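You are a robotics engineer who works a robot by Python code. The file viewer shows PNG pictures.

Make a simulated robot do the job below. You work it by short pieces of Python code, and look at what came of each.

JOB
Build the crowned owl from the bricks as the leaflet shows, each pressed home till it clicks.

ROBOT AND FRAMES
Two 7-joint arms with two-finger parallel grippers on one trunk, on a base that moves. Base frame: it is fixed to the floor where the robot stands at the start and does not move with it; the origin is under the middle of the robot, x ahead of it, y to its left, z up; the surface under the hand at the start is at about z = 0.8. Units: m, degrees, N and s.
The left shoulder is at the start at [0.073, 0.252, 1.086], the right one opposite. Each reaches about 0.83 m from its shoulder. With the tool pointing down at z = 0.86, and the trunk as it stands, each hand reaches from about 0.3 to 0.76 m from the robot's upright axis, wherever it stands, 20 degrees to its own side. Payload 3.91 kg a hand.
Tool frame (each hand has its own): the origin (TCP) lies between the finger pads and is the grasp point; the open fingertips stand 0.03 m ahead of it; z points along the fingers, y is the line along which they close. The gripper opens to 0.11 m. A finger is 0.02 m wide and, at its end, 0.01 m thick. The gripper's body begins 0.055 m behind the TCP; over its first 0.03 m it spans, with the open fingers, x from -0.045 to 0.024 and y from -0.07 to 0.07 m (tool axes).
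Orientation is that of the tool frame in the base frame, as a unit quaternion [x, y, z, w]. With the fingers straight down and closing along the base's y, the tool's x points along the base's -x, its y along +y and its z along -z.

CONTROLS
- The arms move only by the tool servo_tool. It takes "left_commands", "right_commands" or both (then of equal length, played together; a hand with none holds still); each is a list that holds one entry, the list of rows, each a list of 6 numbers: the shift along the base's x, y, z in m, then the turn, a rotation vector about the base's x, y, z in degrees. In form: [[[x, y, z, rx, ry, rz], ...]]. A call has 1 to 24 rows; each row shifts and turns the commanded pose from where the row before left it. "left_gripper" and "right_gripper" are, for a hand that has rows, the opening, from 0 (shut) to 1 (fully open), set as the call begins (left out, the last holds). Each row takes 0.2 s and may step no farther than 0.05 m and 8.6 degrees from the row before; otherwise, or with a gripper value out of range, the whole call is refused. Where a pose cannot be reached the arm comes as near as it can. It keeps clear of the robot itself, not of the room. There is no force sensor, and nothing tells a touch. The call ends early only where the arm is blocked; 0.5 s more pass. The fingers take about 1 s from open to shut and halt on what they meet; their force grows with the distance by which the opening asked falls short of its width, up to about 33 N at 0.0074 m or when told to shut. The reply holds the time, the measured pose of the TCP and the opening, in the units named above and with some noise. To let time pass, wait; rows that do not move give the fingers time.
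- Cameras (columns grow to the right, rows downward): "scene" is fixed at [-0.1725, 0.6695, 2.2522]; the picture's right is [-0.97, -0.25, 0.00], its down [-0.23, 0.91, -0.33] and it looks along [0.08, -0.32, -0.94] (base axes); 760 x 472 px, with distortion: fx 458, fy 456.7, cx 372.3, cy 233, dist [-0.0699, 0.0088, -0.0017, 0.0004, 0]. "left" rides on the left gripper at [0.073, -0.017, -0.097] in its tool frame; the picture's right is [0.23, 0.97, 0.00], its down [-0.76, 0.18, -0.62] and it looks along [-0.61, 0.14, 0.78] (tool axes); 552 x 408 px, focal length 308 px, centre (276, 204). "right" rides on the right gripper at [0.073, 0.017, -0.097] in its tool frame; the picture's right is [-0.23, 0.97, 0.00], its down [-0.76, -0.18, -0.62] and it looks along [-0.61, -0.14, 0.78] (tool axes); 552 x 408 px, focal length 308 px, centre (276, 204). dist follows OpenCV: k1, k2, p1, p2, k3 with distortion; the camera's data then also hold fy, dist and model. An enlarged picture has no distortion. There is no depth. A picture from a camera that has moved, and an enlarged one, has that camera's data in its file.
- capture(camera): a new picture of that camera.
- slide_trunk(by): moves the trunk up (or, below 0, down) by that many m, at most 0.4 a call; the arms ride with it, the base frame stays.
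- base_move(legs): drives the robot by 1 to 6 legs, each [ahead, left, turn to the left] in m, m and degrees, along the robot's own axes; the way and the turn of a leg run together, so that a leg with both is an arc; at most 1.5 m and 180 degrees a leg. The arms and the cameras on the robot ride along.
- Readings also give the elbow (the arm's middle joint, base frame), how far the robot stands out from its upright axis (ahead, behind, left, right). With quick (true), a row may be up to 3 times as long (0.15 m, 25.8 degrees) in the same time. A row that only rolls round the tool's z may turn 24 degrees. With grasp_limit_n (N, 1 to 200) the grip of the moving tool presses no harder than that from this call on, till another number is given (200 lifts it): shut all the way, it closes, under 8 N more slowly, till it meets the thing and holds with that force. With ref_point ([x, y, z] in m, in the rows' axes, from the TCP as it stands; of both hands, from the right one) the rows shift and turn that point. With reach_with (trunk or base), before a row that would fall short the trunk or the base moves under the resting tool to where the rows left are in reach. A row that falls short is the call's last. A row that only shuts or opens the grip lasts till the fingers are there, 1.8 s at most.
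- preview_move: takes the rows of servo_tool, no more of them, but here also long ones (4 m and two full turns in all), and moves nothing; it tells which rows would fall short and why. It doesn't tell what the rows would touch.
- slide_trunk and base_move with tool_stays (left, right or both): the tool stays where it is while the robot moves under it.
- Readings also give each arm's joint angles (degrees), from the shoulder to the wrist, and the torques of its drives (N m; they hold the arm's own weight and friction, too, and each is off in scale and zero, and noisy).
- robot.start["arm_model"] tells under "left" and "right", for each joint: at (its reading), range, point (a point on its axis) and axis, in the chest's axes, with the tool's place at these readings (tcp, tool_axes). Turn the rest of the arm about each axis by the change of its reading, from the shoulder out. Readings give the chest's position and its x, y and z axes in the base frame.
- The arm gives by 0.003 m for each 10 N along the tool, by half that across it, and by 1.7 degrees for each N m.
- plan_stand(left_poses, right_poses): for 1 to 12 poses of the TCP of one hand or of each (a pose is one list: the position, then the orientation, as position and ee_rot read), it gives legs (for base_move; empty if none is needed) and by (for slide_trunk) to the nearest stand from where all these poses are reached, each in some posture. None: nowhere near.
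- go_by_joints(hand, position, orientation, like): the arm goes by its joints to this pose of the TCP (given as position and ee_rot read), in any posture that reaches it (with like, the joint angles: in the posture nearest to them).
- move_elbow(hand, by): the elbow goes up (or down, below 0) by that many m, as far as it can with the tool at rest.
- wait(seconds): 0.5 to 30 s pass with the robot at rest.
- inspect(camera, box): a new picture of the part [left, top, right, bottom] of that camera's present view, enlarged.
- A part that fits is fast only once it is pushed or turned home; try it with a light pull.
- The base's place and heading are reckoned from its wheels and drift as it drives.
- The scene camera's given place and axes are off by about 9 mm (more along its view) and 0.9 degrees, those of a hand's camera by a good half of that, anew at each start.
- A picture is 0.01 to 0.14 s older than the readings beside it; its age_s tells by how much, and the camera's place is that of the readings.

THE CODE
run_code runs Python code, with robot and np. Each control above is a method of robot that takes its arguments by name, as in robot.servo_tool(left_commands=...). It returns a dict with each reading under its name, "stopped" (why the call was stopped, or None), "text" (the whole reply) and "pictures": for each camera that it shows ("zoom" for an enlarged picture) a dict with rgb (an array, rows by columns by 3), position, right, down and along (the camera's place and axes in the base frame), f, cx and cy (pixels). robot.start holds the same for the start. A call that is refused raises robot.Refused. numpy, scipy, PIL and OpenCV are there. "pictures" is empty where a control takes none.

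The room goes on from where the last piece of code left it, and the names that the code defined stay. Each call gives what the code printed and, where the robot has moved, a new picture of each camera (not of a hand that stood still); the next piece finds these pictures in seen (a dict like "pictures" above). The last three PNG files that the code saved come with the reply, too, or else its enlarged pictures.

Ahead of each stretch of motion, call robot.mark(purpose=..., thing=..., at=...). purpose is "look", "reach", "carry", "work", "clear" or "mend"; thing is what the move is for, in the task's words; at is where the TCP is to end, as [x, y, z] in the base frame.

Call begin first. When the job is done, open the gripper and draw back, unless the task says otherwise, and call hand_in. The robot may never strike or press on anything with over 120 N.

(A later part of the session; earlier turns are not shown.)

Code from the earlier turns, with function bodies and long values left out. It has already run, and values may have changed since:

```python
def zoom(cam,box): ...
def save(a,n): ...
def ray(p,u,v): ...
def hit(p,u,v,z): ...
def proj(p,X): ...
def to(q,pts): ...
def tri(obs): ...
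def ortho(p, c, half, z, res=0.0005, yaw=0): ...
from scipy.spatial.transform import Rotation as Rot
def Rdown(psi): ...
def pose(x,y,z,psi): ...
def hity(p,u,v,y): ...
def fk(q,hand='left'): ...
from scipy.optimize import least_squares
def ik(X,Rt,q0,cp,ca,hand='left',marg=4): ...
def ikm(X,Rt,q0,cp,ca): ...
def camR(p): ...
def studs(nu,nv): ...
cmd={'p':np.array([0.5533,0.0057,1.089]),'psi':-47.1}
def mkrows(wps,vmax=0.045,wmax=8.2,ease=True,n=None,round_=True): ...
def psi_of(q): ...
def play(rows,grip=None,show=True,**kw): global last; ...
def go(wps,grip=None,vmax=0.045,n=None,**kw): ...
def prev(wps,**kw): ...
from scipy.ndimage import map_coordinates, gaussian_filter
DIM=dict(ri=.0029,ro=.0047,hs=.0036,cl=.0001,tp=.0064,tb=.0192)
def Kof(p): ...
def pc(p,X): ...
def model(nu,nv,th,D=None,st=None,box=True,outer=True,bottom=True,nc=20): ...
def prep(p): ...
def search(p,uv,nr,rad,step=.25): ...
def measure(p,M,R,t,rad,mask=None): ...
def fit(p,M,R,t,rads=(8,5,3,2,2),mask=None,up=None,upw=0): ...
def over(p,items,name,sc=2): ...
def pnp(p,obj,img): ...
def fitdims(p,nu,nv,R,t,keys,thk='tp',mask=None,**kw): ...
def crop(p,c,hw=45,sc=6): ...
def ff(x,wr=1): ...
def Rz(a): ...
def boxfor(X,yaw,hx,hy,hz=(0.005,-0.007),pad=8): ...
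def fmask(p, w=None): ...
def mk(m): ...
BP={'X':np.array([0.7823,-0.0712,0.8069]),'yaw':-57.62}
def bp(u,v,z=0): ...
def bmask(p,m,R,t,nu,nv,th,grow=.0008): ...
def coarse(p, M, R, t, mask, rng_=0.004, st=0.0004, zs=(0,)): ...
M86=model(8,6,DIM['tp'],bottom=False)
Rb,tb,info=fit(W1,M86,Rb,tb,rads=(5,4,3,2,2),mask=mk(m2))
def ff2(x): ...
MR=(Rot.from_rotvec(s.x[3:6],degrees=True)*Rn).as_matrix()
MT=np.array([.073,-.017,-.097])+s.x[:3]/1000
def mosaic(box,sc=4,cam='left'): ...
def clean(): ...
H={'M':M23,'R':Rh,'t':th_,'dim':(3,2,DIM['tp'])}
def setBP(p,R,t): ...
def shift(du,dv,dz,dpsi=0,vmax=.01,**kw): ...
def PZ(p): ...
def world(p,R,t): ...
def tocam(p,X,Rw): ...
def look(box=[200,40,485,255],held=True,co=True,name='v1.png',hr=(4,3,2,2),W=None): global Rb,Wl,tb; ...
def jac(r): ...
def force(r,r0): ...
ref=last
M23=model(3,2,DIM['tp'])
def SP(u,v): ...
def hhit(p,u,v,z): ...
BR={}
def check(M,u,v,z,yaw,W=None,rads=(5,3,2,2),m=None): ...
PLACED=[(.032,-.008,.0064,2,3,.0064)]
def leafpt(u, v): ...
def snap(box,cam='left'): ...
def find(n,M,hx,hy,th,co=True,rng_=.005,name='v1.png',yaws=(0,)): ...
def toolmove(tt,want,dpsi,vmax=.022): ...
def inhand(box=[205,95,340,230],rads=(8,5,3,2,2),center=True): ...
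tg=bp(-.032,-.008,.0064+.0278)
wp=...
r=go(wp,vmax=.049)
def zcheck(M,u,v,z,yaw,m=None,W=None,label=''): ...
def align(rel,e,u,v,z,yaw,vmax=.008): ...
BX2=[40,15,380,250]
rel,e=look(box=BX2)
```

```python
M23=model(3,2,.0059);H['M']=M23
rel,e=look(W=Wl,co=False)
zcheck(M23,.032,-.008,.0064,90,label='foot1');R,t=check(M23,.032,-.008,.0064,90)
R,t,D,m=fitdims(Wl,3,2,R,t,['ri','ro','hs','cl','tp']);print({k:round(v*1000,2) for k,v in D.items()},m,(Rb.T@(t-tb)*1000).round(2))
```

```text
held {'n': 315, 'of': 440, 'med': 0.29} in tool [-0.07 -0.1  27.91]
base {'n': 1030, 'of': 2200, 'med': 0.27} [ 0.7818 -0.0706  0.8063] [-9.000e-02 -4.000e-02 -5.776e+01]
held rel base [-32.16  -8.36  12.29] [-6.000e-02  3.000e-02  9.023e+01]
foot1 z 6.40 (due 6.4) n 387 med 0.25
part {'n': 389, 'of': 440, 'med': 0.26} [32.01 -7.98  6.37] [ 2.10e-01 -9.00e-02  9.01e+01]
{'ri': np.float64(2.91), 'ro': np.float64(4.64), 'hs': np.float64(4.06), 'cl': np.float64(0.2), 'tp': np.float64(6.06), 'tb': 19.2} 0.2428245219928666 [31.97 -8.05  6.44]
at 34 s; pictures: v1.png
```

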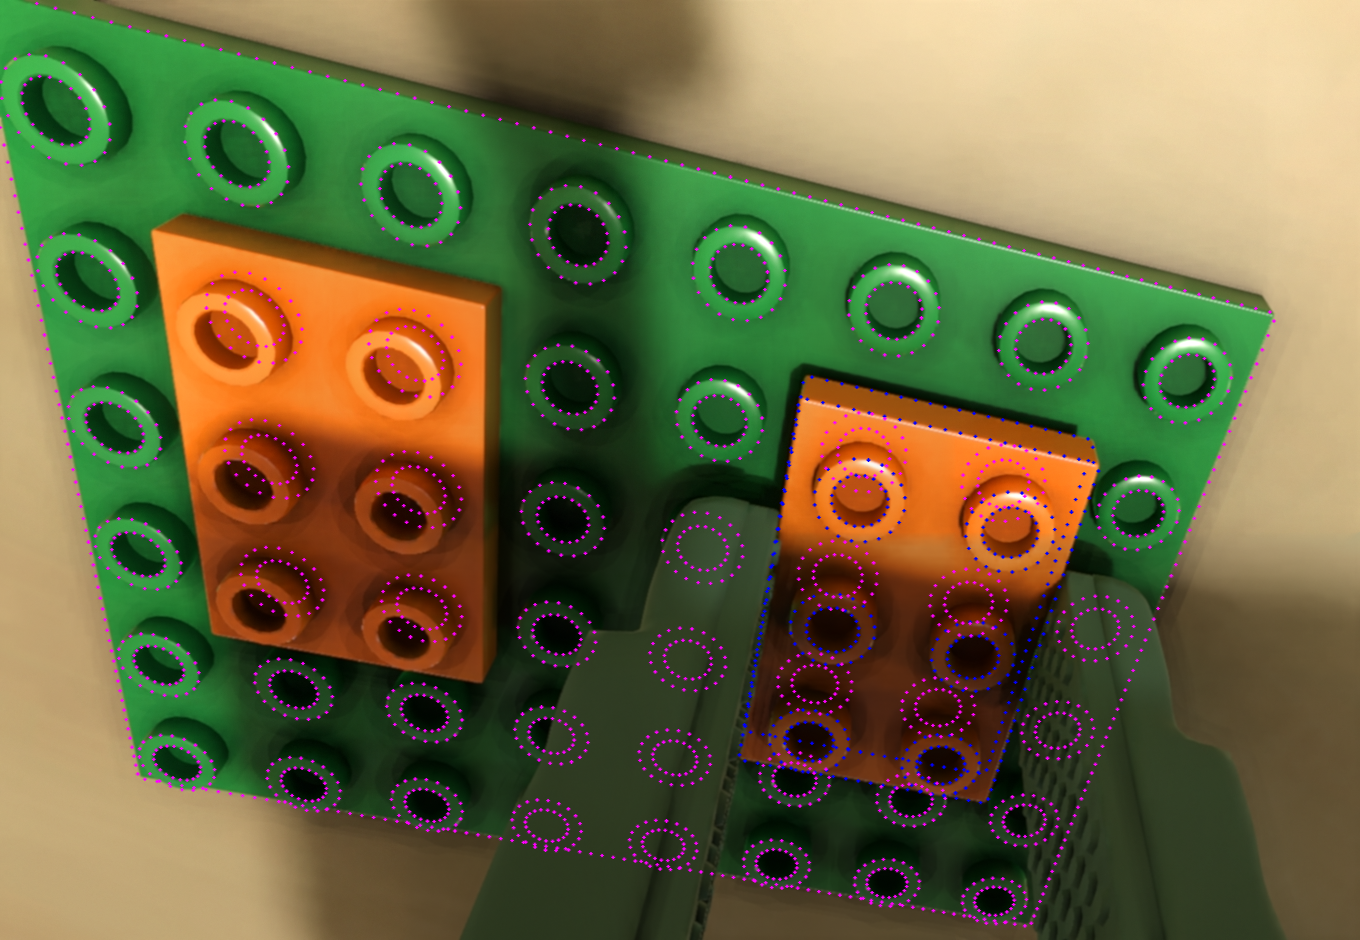

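```python
def press(rel,e,u,v,z,yaw,give,step=.004):
    global ref,pre
    ref=last;dy=(yaw-e[2]+45)%90-45;d=Rz(BP['yaw'])@np.array([u-rel[0],v-rel[1],0])
    first=float(np.clip(rel[2]-z-.0045,0.0003,.01));rest=rel[2]-z+give-first;n=int(np.ceil(rest/step))
    rows=[[float(d[0]),float(d[1]),-first,0,0,float(dy)],[0,0,-.001,0,0,0]]+[[0,0,-float(rest-.001)/n,0,0,0]]*n
    pre=(cmd['p'][2],rel[2]);play(rows);print('force',force(last,ref).round(1))
def give(rel): return (pre[0]-cmd['p'][2])-(pre[1]-rel[2])
robot.mark(purpose='work',thing='orange 2x3 plate (second foot): press home',at=[float(a) for a in cmd['p']-[0,0,.006]])
press(rel,e,-.032,-.008,.0064,90,.011)
rel,e=look(box=BX2);print('give',give(rel))
```

```text
t 35.5 cmd [ 0.7577 -0.0468  0.829 ] 32.19 err mm [-0.8 -1.2 11.9] deg [ 0.1  -0.33 -0.14] w 0.0305 stop None
force [-0.7  6.8 27.5]
held {'n': 205, 'of': 440, 'med': 0.49} in tool [ 0.26 -0.11 27.45]
base {'n': 1010, 'of': 2200, 'med': 0.27} [ 0.7815 -0.0704  0.8067] [ -0.37   0.07 -57.87]
held rel base [-31.98  -9.17   6.69] [-0.8  -0.66 89.95]
give 0.0112905234180281
at 36 s; pictures: scene, left, v1.png
```

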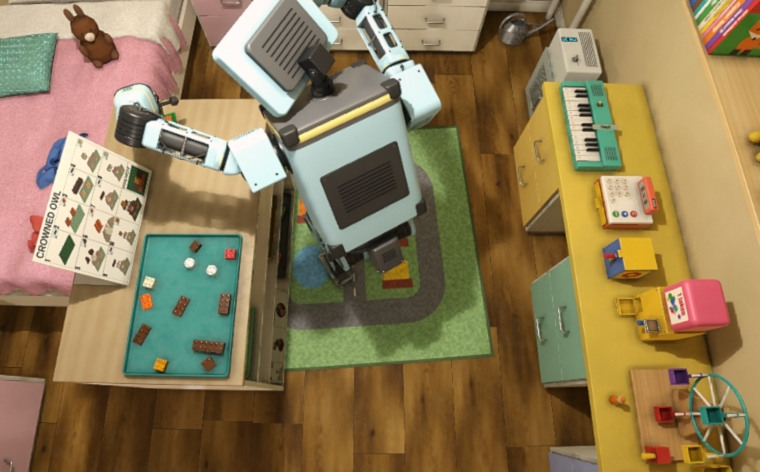

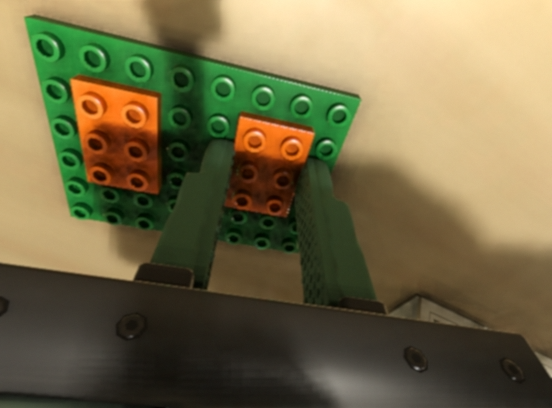

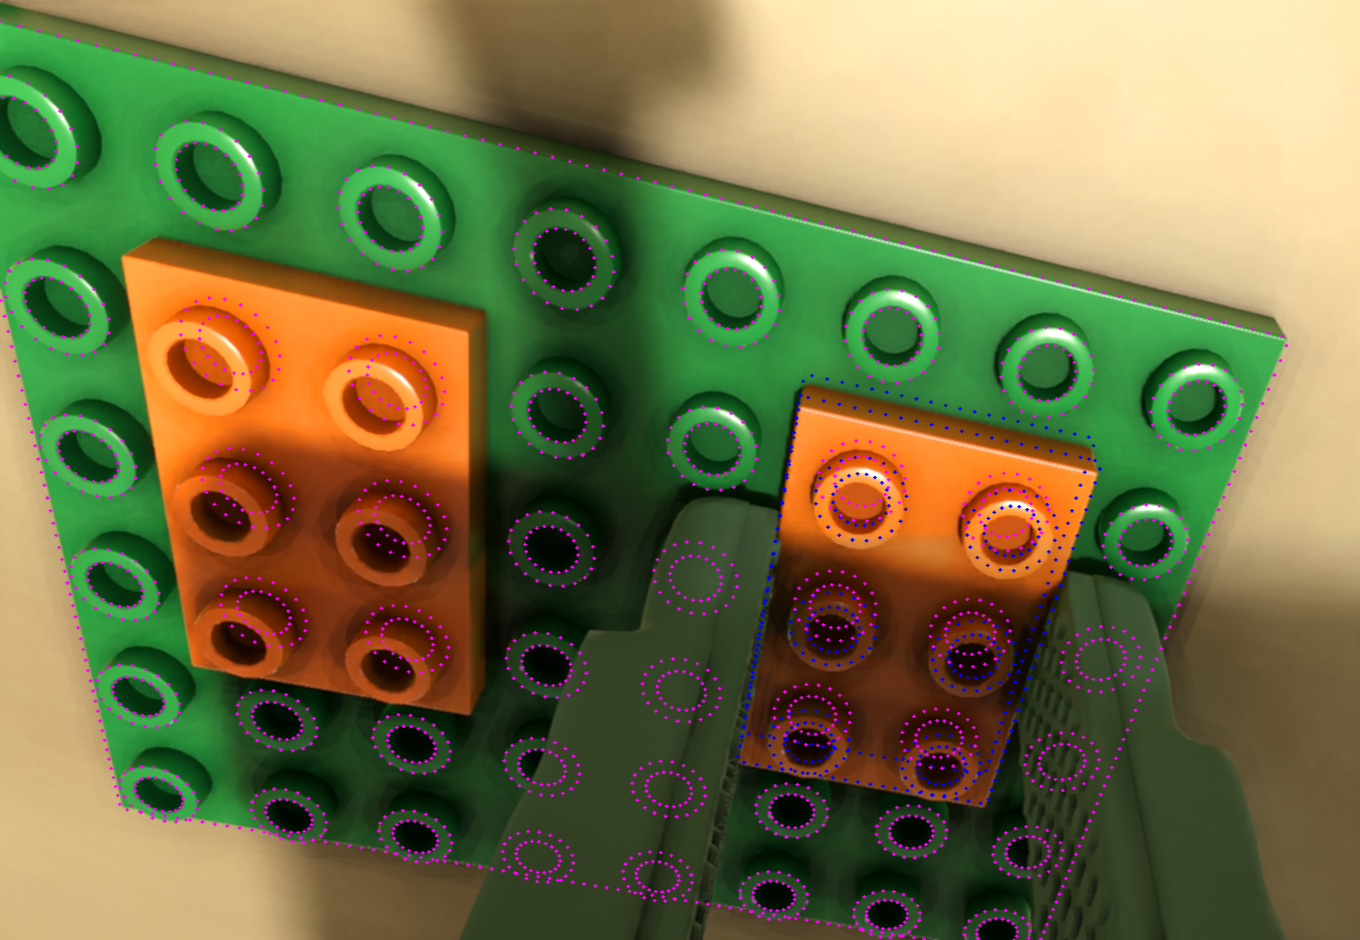

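```python
R,t=check(M23,-.032,-.008,.0064,90,rads=(7,5,3,2,2));print((MT+MR@t)*1000)
zcheck(M23,-.032,-.008,.0064,90,label='foot2')
over(Wl,[(M23,R,t)],'v1.png',sc=1);H['R'],H['t']=R,t
```

```text
part {'n': 317, 'of': 440, 'med': 0.26} [-32.01  -8.01   6.41] [-6.000e-02 -1.100e-01  9.005e+01]
[-0.8922841  -0.07891963 27.74037595]
foot2 z 6.38 (due 6.4) n 315 med 0.25
at 36 s; pictures: v1.png
```

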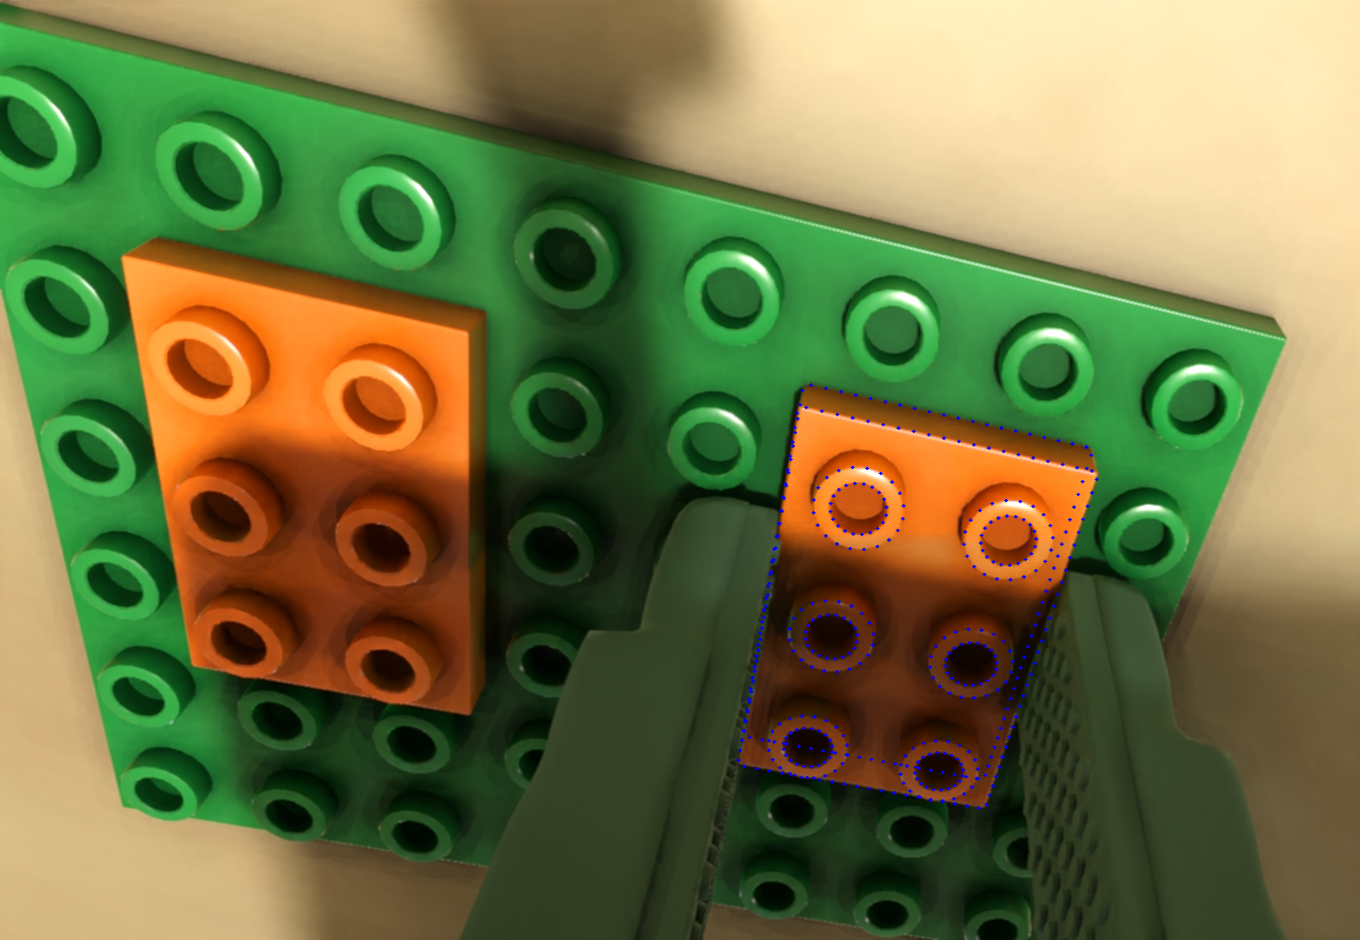

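```python
def relook(box,u,v,z,yaw,label=''):
    # base first (held part masked where it is due), then the part from its due place
    global Wl,Rb,tb
    W=mosaic(box);Wl=W;fm=fmask(W);m=bmask(W,fm,H['R'],H['t'],*H['dim'],grow=.002)
    Rb,tb=tocam(W,BP['X'],Rz(BP['yaw']))
    for (a,b,c,nu,nv,th) in PLACED: m=bmask(W,m,Rb,tb+Rb@np.array([a,b,c]),nu,nv,th,grow=.002)
    tb=coarse(W,M86,Rb,tb,mk(m),rng_=.0024,zs=(-.002,-.001,0,.001,.002,.003))
    Rb,tb,info=fit(W,M86,Rb,tb,rads=(5,4,3,2,2),mask=mk(m));X,e=world(W,Rb,tb);print('base',info,X.round(4),e.round(2))
    cands=[]
    for R,t in ((H['R'],H['t']),(Rb@Rz(yaw),tb+Rb@np.array([u,v,z]))):
        R,t,inf=fit(W,H['M'],R,t,rads=(6,4,3,2,2),mask=mk(fm));cands.append((inf['n']/(inf['med']+.2),R,t,inf))
    _,H['R'],H['t'],inf=max(cands,key=lambda c:c[0])
    rel=Rb.T@(H['t']-tb);e2=Rot.from_matrix(Rb.T@H['R']).as_euler('xyz',degrees=True)
    print(label,'part',inf,'in tool',((MT+MR@H['t'])*1000).round(2),'rel',(rel*1000).round(2),e2.round(2),'due',[round(k*1000,1) for k in (u,v,z)])
    over(W,[(H['M'],H['R'],H['t']),(M86,Rb,tb)],'v1.png',sc=1)
    if info['med']<.42: BP['X'][:2]=X[:2];BP['yaw']=e[2]
    return rel,e2,X[2]
robot.mark(purpose='work',thing='orange 2x3 plate (second foot): light pull',at=[float(a) for a in cmd['p']+[0,0,.013]])
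shift(0,0,.0132,vmax=.006)
rel,e,zb0=relook(BX2,-.032,-.008,.0064,90)
```

```text
t 36.6 cmd [ 0.7577 -0.0468  0.8422] 32.19 err mm [ 0.2 -0.9 -0.2] deg [-0.11 -0.03 -0.25] w 0.0305 stop None
base {'n': 989, 'of': 2200, 'med': 0.26} [ 0.7826 -0.0701  0.8075] [-1.100e-01  1.000e-02 -5.786e+01]
 part {'n': 317, 'of': 440, 'med': 0.26} in tool [-0.95 -0.1  27.99] rel [-32.    -8.02   6.44] [-3.000e-02 -8.000e-02  9.007e+01] due [-32.0, -8.0, 6.4]
at 37 s; pictures: scene, v1.png
```

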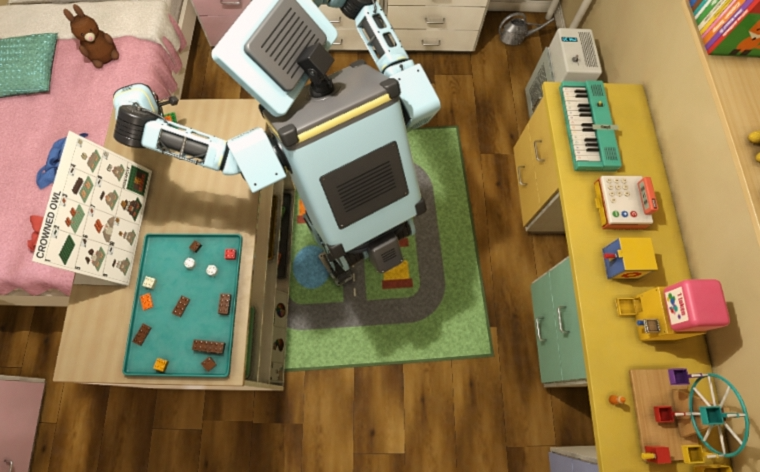

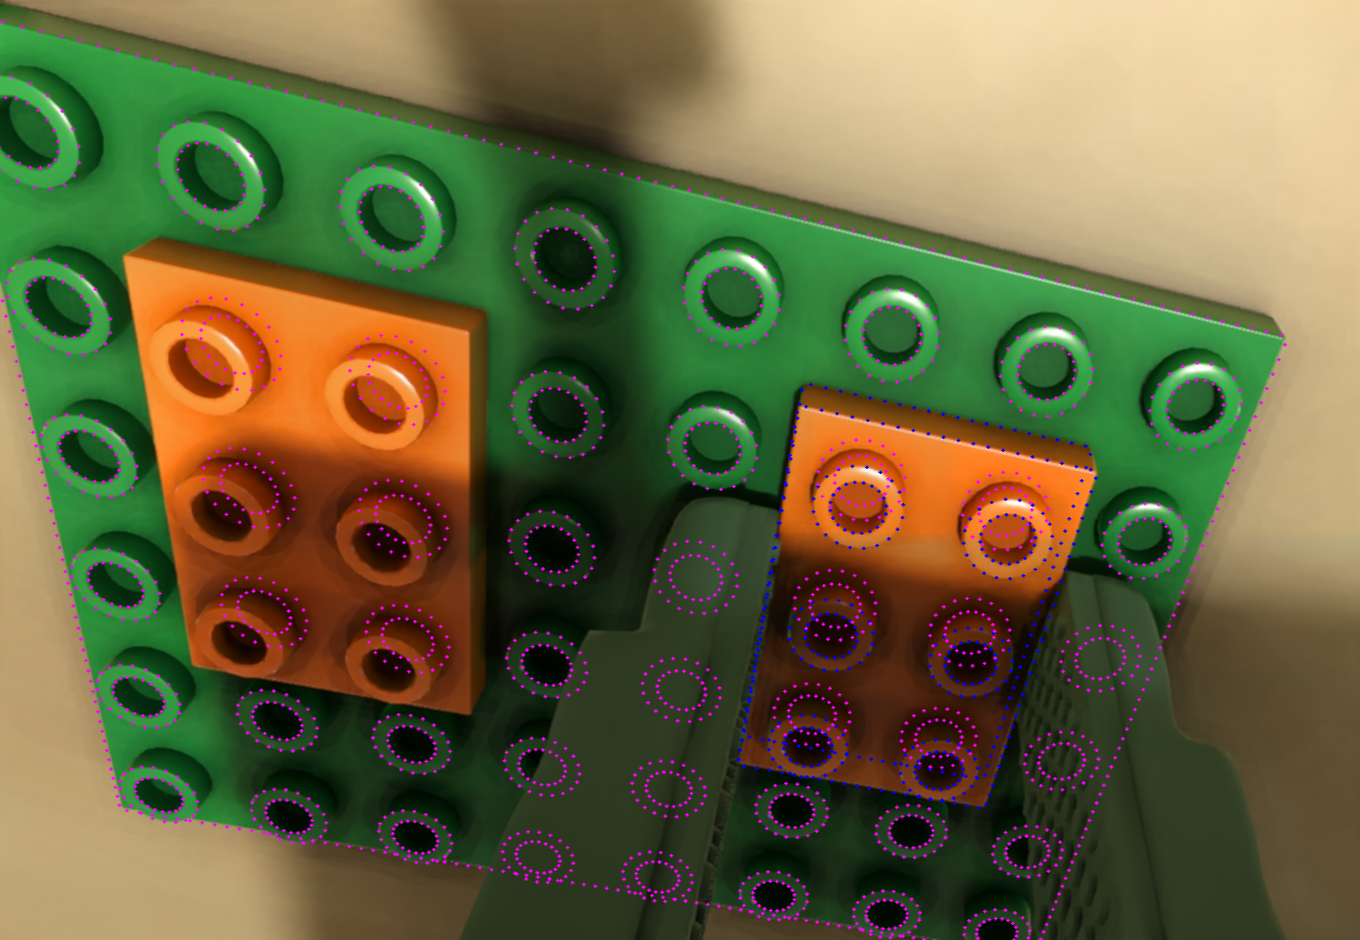

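```python
def release(down,grip,label):
    robot.mark(purpose='clear',thing=label,at=[float(a) for a in cmd['p']+[0,0,.05]])
    shift(0,0,-down,vmax=.003)
    play([[0,0,0,0,0,0]],grip=grip)
release(.0018,0.36,'orange 2x3 plate (second foot)')
PLACED.append((-.032,-.008,.0064,2,3,.0064));BP['X'][2]=.8062
X,y=BR['b26'];BR['b26']=(X,y%180);ps=y%180+180
c0=cmd['p']
wp=[(c0[0],c0[1],0.885,34),(0.72,0.0,0.925,50),(0.66,0.17,0.925,80),(0.60,0.47,0.925,135),(X[0]+.02,X[1],0.925,ps-2),(X[0]+.002,X[1],0.89,ps)]
prev(wp,vmax=.049);print(len(mkrows(wp,vmax=.049)))
```

```text
t 37.0 cmd [ 0.7577 -0.0468  0.8404] 32.19 err mm [-1.1 -1.1  0.2] deg [ 0.    0.   -0.14] w 0.0305 stop None
t 37.6 cmd [ 0.7577 -0.0468  0.8404] 32.19 err mm [ 0.8 -1.2 -0.7] deg [ 0.    0.   -0.14] w 0.0393 stop None
22 every row is in reach
22
at 38 s; pictures: scene, left
```

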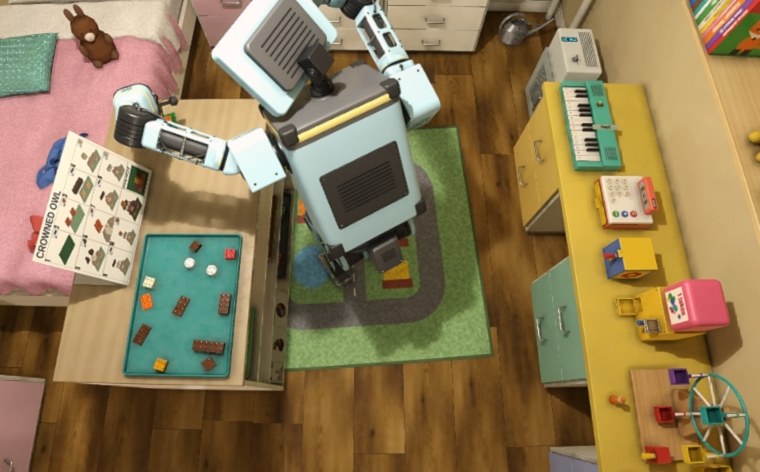

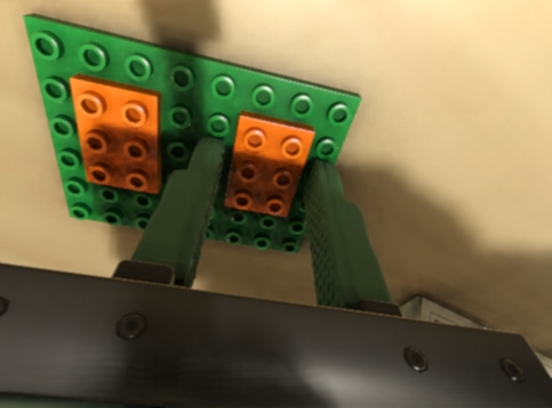

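```python
print(np.round(mkrows(wp,vmax=.049)[:3],4))
robot.mark(purpose='reach',thing='brown 2x6 brick',at=[float(X[0]),float(X[1]),0.843])
r=go(wp,vmax=.049);print(r['left_joint angles'],r['left_elbow'])
M26=model(6,2,.0187)
tt,y=find('b26',M26,.048,.016,.0192)
```

```text
[[-3.0000e-04  4.0000e-04  2.3600e-02  0.0000e+00  0.0000e+00  1.0700e+00]
 [-1.3900e-02  1.7200e-02  3.5600e-02  0.0000e+00  0.0000e+00  6.7381e+00]
 [-1.8000e-02  2.7300e-02  1.6300e-02  0.0000e+00  0.0000e+00  7.9029e+00]]
t 42.5 cmd [0.3431 0.6328 0.89  ] 188.3 err mm [-1.  -2.4 -1.7] deg [-0.1  -0.24 -0.39] w 0.0393 stop None
[66.5, 143.4, -145.0, 86.8, 5.5, 44.2, -80.1] [0.3315, 0.397, 1.2797]
b26 {'n': 630, 'of': 800, 'med': 0.49} [0.3425 0.6319 0.8241] [-0.13  0.2   8.61] in tool [ 0.6  -1.41 64.21]
at 42 s; pictures: scene, left, v1.png
```

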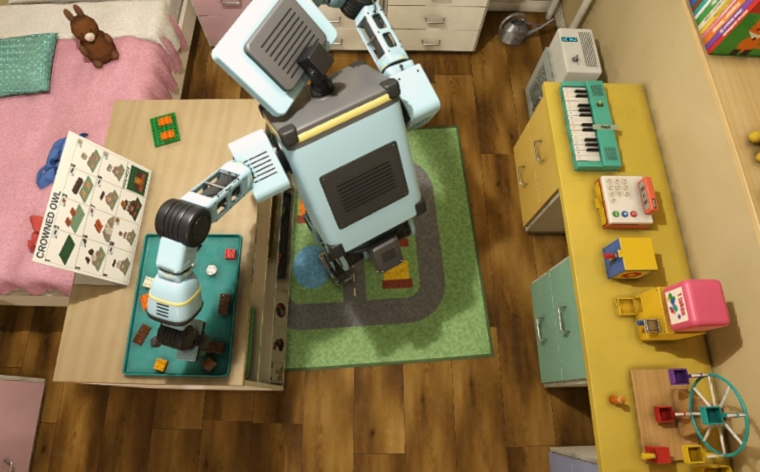

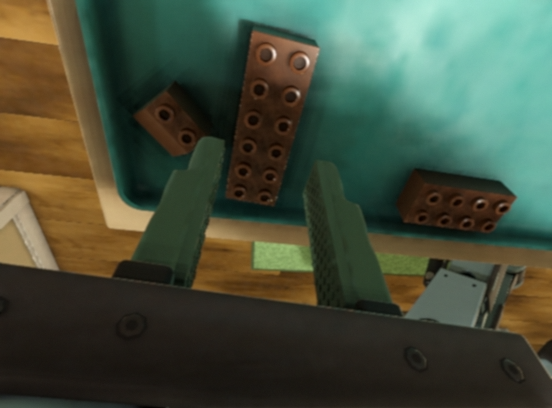

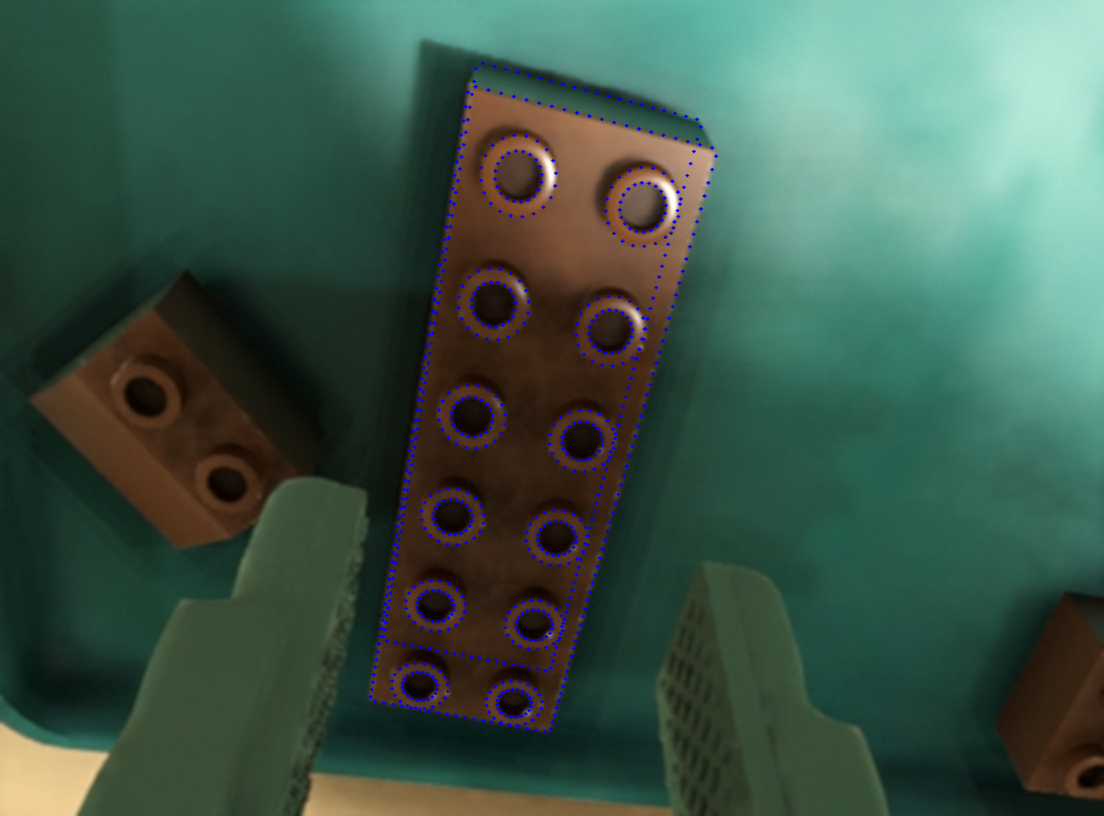

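```python
from scipy.spatial import ConvexHull
def polymodel(Vx,st,nc=24,dens=.0016,skipbottom=False):
    Vx=np.array(Vx);hull=ConvexHull(Vx);eq=np.unique(hull.equations.round(6),axis=0)
    P=[];Tn=[];N=[];kind=[]
    a=np.arange(nc)*2*np.pi/nc
    for c in st:
        for k,r in ((0,DIM['ri']),(1,DIM['ro'])):
            P.append(np.c_[c[0]+r*np.cos(a),c[1]+r*np.sin(a),np.full(nc,DIM['hs'])]);Tn.append(np.c_[-np.sin(a),np.cos(a),0*a]);kind+=[k]*nc;N+=[[[0,0,1],[0,0,1]]]*nc
    for i in range(len(eq)):
        for j in range(i):
            on=np.where((abs(Vx@eq[i,:3]+eq[i,3])<2e-6)&(abs(Vx@eq[j,:3]+eq[j,3])<2e-6))[0]
            if len(on)==2:
                A,Bq=Vx[on];L=np.linalg.norm(Bq-A);n=max(2,int(L/dens));t=((np.arange(n)+.5)/n)[:,None]
                if skipbottom and max(A[2],Bq[2])<Vx[:,2].min()+1e-5: continue
                P.append(A+(Bq-A)*t);Tn.append(np.tile((Bq-A)/L,(n,1)));kind+=[2]*n;N+=[[eq[i,:3],eq[j,:3]]]*n
    return np.vstack(P),np.vstack(Tn),np.array(kind),np.array(N,float)
def visible(M,R,t):
    X=M[0]@R.T+t;d=X/np.linalg.norm(X,axis=1)[:,None]
    c=np.einsum('nkj,nj->nk',M[3]@R.T,d)
    return c.min(1)<-.12
_measure=measure
def measure(p,M,R,t,rad,mask=None):
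    q,nr,ok,w=_measure(p,M[:3],R,t,rad,mask)
    if len(M)>3: ok&=visible(M,R,t)
    return q,nr,ok,w
_coarse=coarse
def coarse(p,M,R,t,mask,**kw):
    if len(M)>3: v=visible(M,R,t);M=tuple(a[v] for a in M[:3])
    return _coarse(p,M,R,t,mask,**kw)
_over=over
def over(p,items,name,sc=2):
    return _over(p,[((M[0][visible(M,R,t)],) if len(M)>3 else M,R,t) for M,R,t in items],name,sc)
def boxmodel(nu,nv,th,**kw):
    hx,hy=nu*.008-.00017,nv*.008-.00017
    return polymodel([[a*hx,b*hy,c] for a in(-1,1) for b in(-1,1) for c in(0,-th)],studs(nu,nv),**kw)
def slopemodel(lip=.0035,th=.0188,x0=0.):
    hx=.016-.00017
    return polymodel([[x,s*hx,z] for s in(-1,1) for x,z in((-hx,0),(x0,0),(hx,-th+lip),(hx,-th),(-hx,-th))],[(-.008,-.008),(-.008,.008)])
MS=slopemodel();M26=boxmodel(6,2,.0188)
W=mosaic([120,15,335,215]);m=mk(fmask(W))
R26,t26,info=fit(W,M26,H['R'],H['t'],rads=(5,3,2,2),mask=m);print(info,world(W,R26,t26),(MT+MR@t26)*1000)
Xs,ys=BR['sl2'];ys2=ys+90;Xs2=Xs+Rz(ys2)@np.array([.008,0,0])
R,t=tocam(W,Xs2-[0,0,.001],Rz(ys2));t=coarse(W,MS,R,t,m,rng_=.005,st=.0005,zs=(-.001,.001))
Rs,ts,info=fit(W,MS,R,t,rads=(8,6,4,3,2),mask=m);print(info,world(W,Rs,ts))
print('slope corners in 2x6 frame',((np.array([[-.016,-.016,0],[-.016,.016,0],[.016,.016,0],[.016,-.016,0]])@Rs.T+ts-t26)@R26*1000).round(1))
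over(W,[(M26,R26,t26),(MS,Rs,ts)],'v1.png',sc=1)
prev([(cmd['p'][0],cmd['p'][1],0.84,cmd['psi'])])
```

```text
{'n': 755, 'of': 932, 'med': 0.49} (array([0.3424133 , 0.63189806, 0.8239767 ]), array([0.12363144, 0.20360338, 8.54047736])) [ 0.52634114 -1.43712124 64.32330275]
{'n': 189, 'of': 299, 'med': 0.25} (array([0.32381718, 0.68214689, 0.82337558]), array([  0.40625272,  -0.24340062, 145.84250936]))
slope corners in 2x6 frame [[ 11.7  53.4  -0.9]
 [-10.   29.8  -0.7]
 [-33.5  51.5  -0.7]
 [-11.8  75.1  -0.9]]
2 every row is in reach
at 42 s; pictures: scene, v1.png
```

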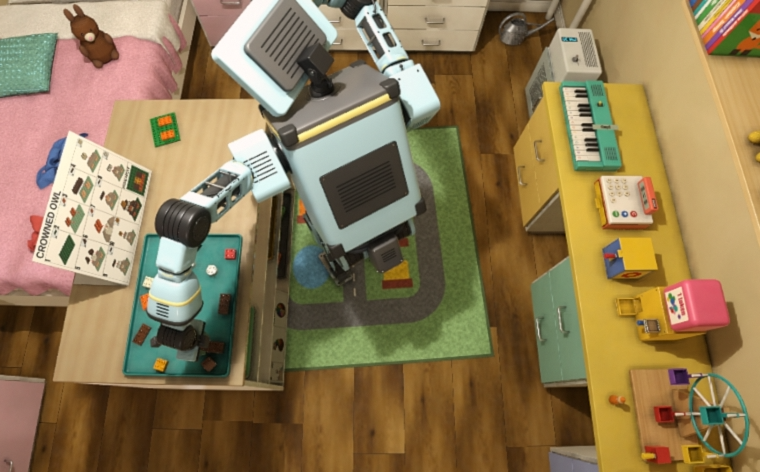

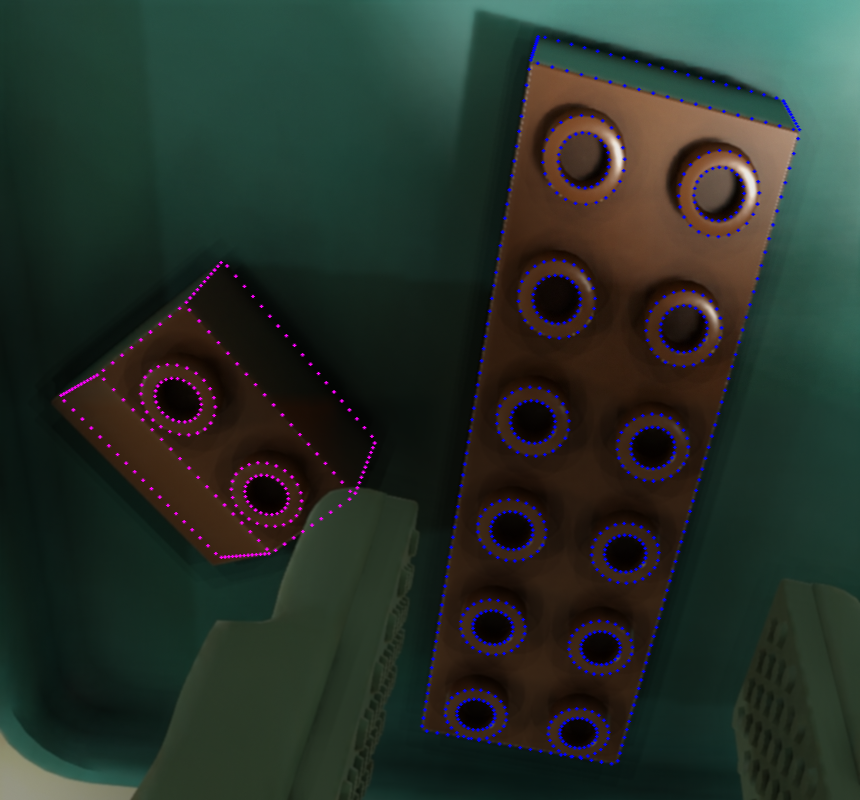

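```python
BR['sl2']=(world(W,Rs,ts)[0]+[0,0,.0015],world(W,Rs,ts)[1][2])
tt=MT+MR@t26;y=world(W,R26,t26)[1][2]
toolmove(tt,[-.003,-.001,.037],y+180-cmd['psi'])
tt,y=find('b26',M26,.048,.016,.0192,rng_=.003)
```

```text
t 43.2 cmd [0.3466 0.6337 0.8627] 188.54 err mm [-0.9 -0.5 -0.4] deg [-0.1  -0.24 -0.05] w 0.0393 stop None
b26 {'n': 745, 'of': 932, 'med': 0.47} [0.3427 0.6337 0.8248] [0.25 0.48 8.35] in tool [-2.88 -0.94 37.52]
at 43 s; pictures: scene, left, v1.png
```

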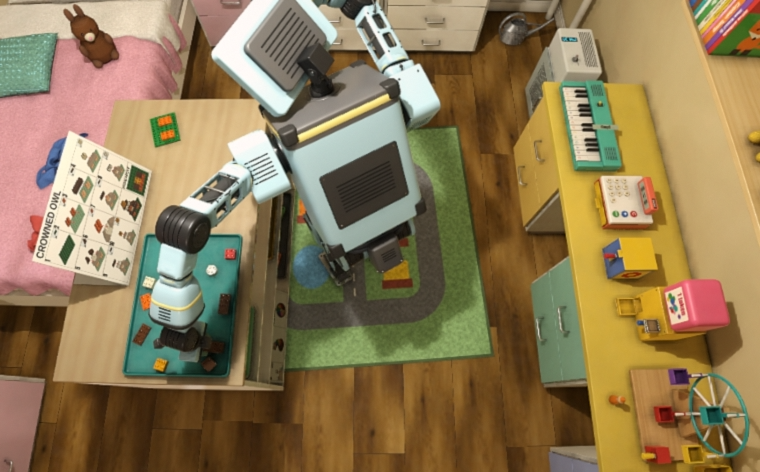

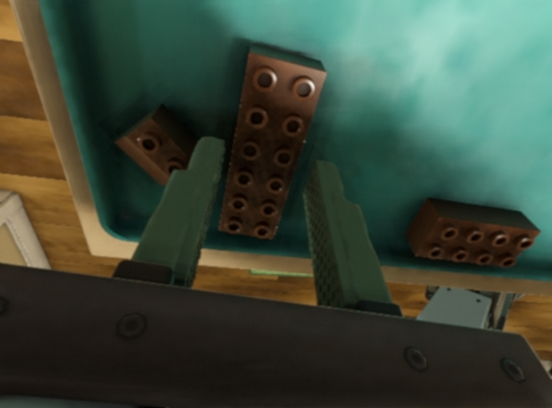

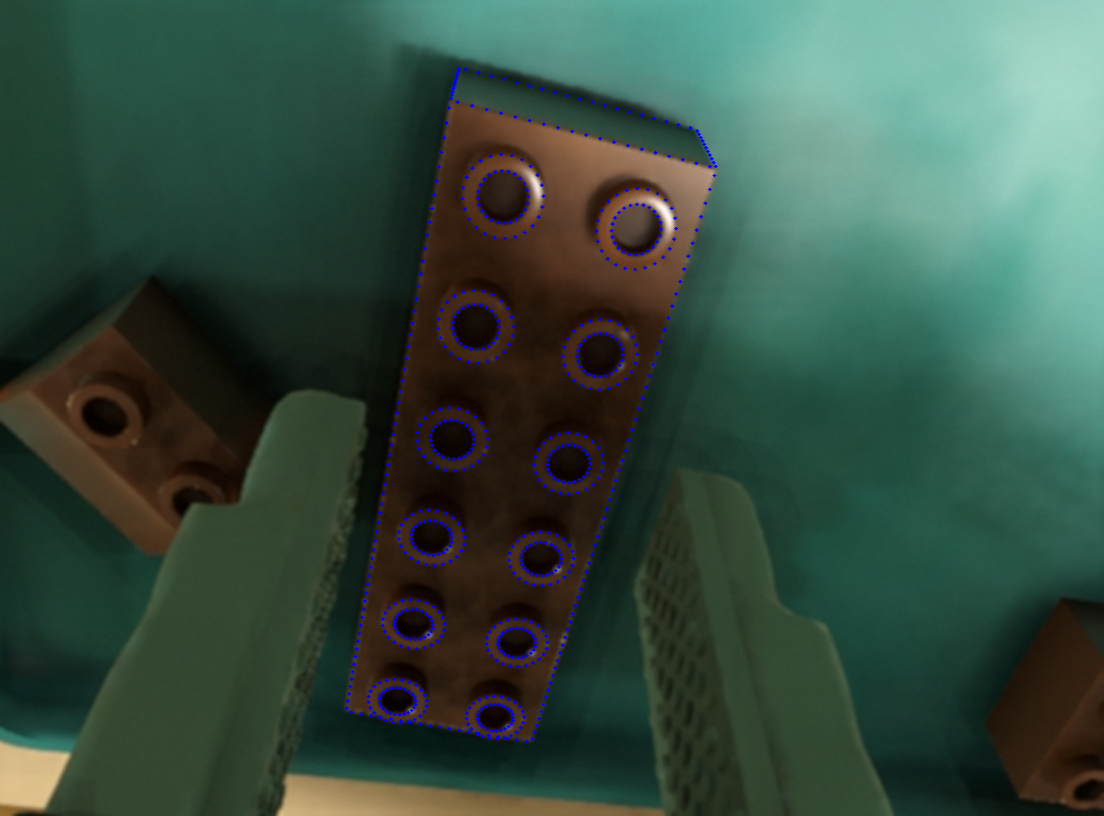

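```python
toolmove(tt,[-.003,-.001,.0195],0,vmax=.012)
tt,y=find('b26',M26,.048,.016,.0192,rng_=.002)
assert abs(tt[2]-.0195)<.002
play([[0,0,0,0,0,0]],grip=0.0)
H['dim']=(6,2,.0192)
tg=bp(0,0,.0064+.0192+tt[2])
robot.mark(purpose='carry',thing='brown 2x6 brick',at=[float(a) for a in tg])
go([(cmd['p'][0],cmd['p'][1],0.878,cmd['psi'])],vmax=.02)
tt,dy=inhand(box=[170,40,370,265])
def hover(u,v,z,tt,psi,up):
    return bp(u,v,z+up)-Rdown(psi).as_matrix()@tt
psP=BP['yaw']+180
hv=hover(0,0,.0256,tt,psP,.012)
wp=[(0.37,0.625,0.925,185),(0.60,0.47,0.935,160),(0.655,0.17,0.935,138),(hv[0]-.015,hv[1]+.015,0.915,psP+1),(*hv,psP)]
prev(wp,vmax=.049)
```

```text
t 44.0 cmd [0.3467 0.6337 0.8447] 188.54 err mm [0.7 0.9 0.7] deg [ 0.03 -0.34 -0.05] w 0.0393 stop None
b26 {'n': 743, 'of': 932, 'med': 0.49} [0.3444 0.6351 0.8254] [0.13 0.38 8.39] in tool [-2.87 -0.94 20.01]
t 44.5 cmd [0.3467 0.6337 0.8447] 188.54 err mm [0.7 1.  0.6] deg [ 0.03 -0.34 -0.05] w 0.0305 stop None
t 45.5 cmd [0.3467 0.6337 0.878 ] 188.54 err mm [ 0.2 -0.7 -0.3] deg [ 0.02 -0.23 -0.05] w 0.0305 stop None
in hand {'n': 702, 'of': 932, 'med': 0.48} [-2.89 -0.14 20.05] [   0.39    0.22 -179.9 ]
20 every row is in reach
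at 46 s; pictures: scene, left, v1.png
```

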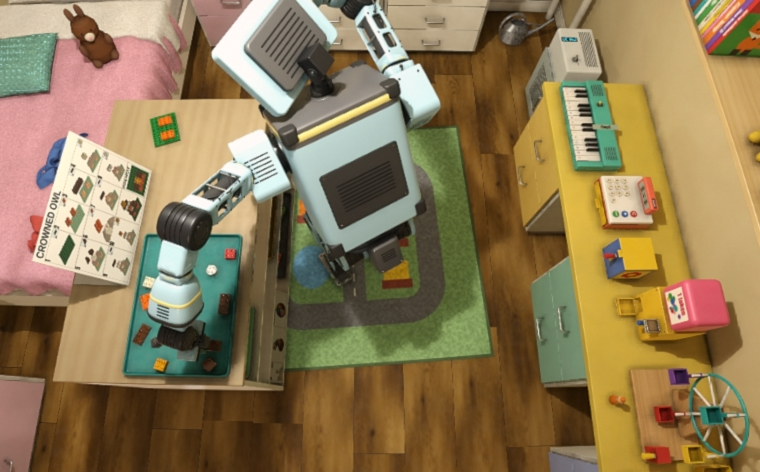

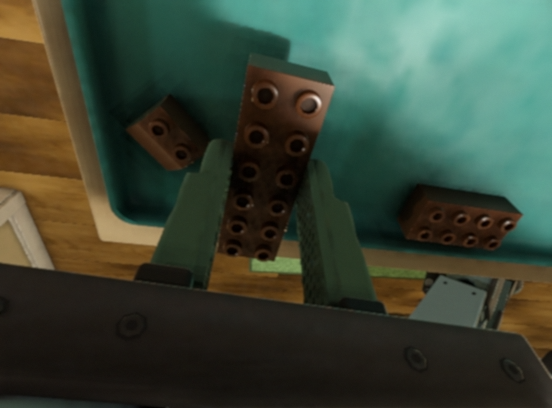

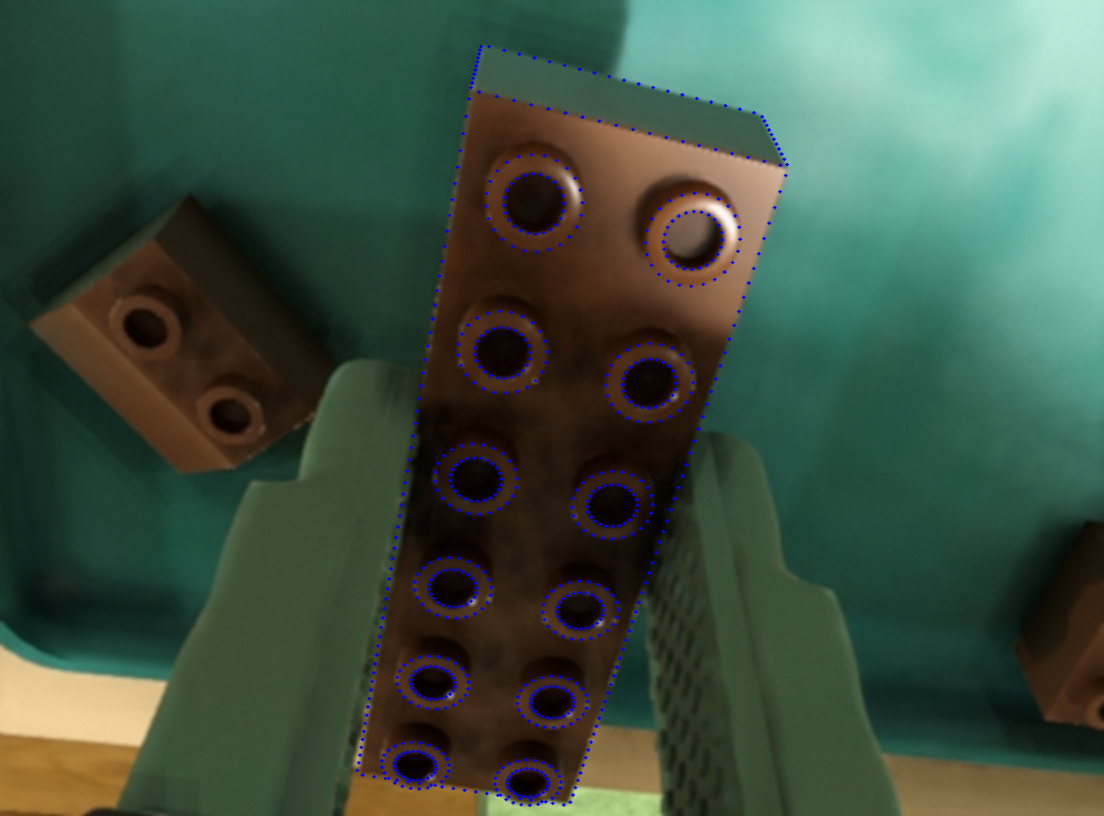

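```python
r=go(wp,vmax=.049);print(r['left_joint angles'],r['left_elbow'])
BX3=[120,5,440,275]
rel,e=look(box=BX3)
```

```text
t 50.7 cmd [ 0.784  -0.0726  0.8638] 122.14 err mm [ 0.3 -0.7  0.9] deg [-0.04  0.16 -0.03] w 0.0305 stop None
[-23.6, 135.6, 18.3, 77.9, -49.8, 57.2, -5.9] [0.6013, 0.1251, 1.2009]
held {'n': 685, 'of': 932, 'med': 0.28} in tool [-2.87 -0.13 19.83]
base {'n': 757, 'of': 2200, 'med': 0.47} [ 0.783  -0.0707  0.807 ] [  0.28  -0.18 -58.02]
BASE FIT DOUBTFUL
held rel base [ 0.16  0.04 37.88] [0.02 0.37 0.16]
at 51 s; pictures: scene, left, v1.png
```

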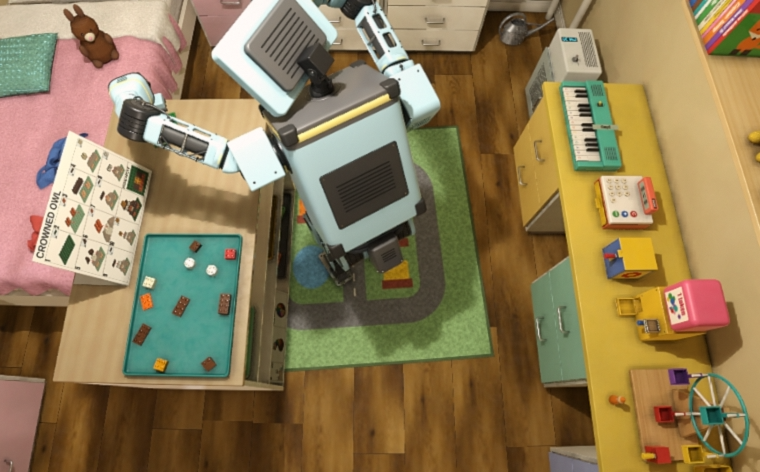

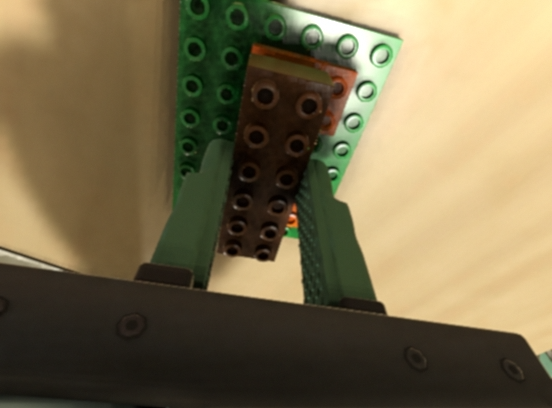

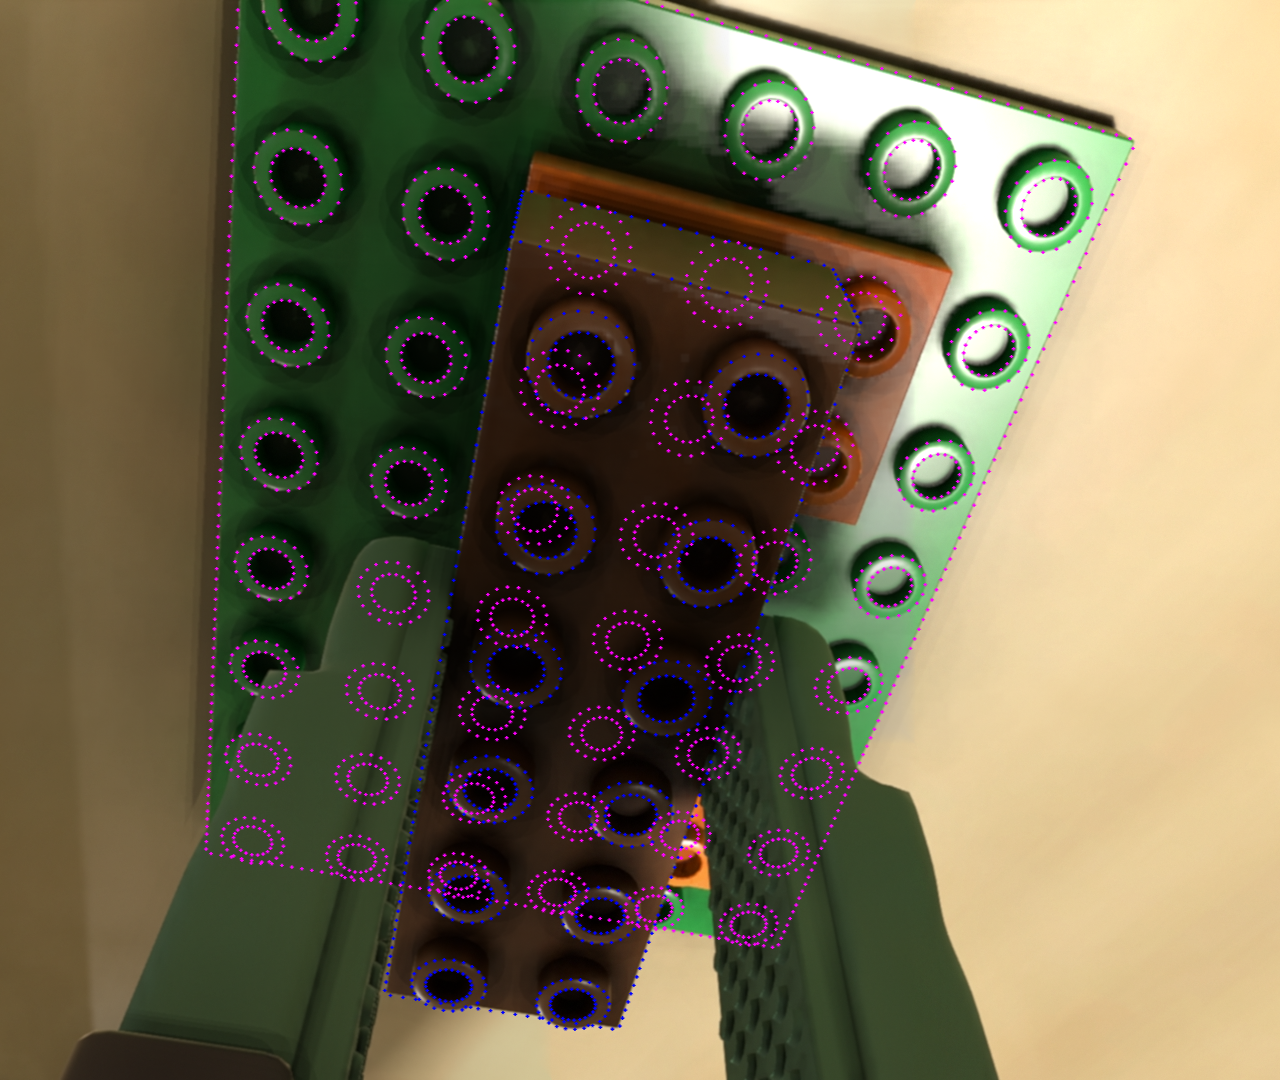

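```python
def search(p,uv,nr,rad,step=.25):
    g=prep(p);s=np.arange(-rad,rad+1e-6,step)
    S=uv[:,None,:]+nr[:,None,:]*s[None,:,None];tn=np.c_[-nr[:,1],nr[:,0]]
    G=0
    for ch in g:
        d=0
        for o in (-1.2,0,1.2):
            Q=S+o*tn[:,None,:];a=Q+.75*nr[:,None,:];b=Q-.75*nr[:,None,:]
            d=d+map_coordinates(ch,[a[...,1],a[...,0]],order=1,mode='nearest')-map_coordinates(ch,[b[...,1],b[...,0]],order=1,mode='nearest')
        G=G+(d/3)**2
    G=np.sqrt(G)
    lm=np.zeros_like(G,bool);lm[:,1:-1]=(G[:,1:-1]>=G[:,:-2])&(G[:,1:-1]>=G[:,2:])
    Gw=G*lm*np.exp(-.5*(s/(rad*.8))**2)[None]
    i=Gw.argmax(1);k=np.arange(len(i));st=G[k,i]*(Gw.max(1)>0)
    j=np.clip(i,2,len(s)-3);a,b,c=G[k,j-2],G[k,j],G[k,j+2];den=a-2*b+c
    off=np.where(den<-1e-6,(a-c)/(2*np.where(den<-1e-6,den,-1)),0).clip(-.5,.5)*2*step*(i==j)
    return s[i]+off,st
rel,e=look(W=Wl);setBP(Wl,Rb,tb)
align(rel,e,0,0,.0308,0)
BX3=[120,0,440,275]
rel,e=look(box=BX3)
```

```text
held {'n': 685, 'of': 932, 'med': 0.35} in tool [-2.87 -0.13 19.83]
base {'n': 754, 'of': 2200, 'med': 0.38} [ 0.783  -0.0707  0.807 ] [  0.27  -0.17 -58.02]
held rel base [1.500e-01 3.000e-02 3.787e+01] [0.02 0.36 0.17]
t 51.2 cmd [ 0.7839 -0.0725  0.8568] 121.97 err mm [0.5 0.1 0. ] deg [0.11 0.2  0.13] w 0.0305 stop None
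held {'n': 688, 'of': 932, 'med': 0.36} in tool [-2.87 -0.13 19.81]
base {'n': 721, 'of': 2200, 'med': 0.4} [ 0.7831 -0.0698  0.8058] [  0.22  -0.18 -58.13]
held rel base [ 1.900e-01 -2.000e-02  3.123e+01] [-0.01  0.38  0.12]
at 51 s; pictures: scene, left, v1.png
```

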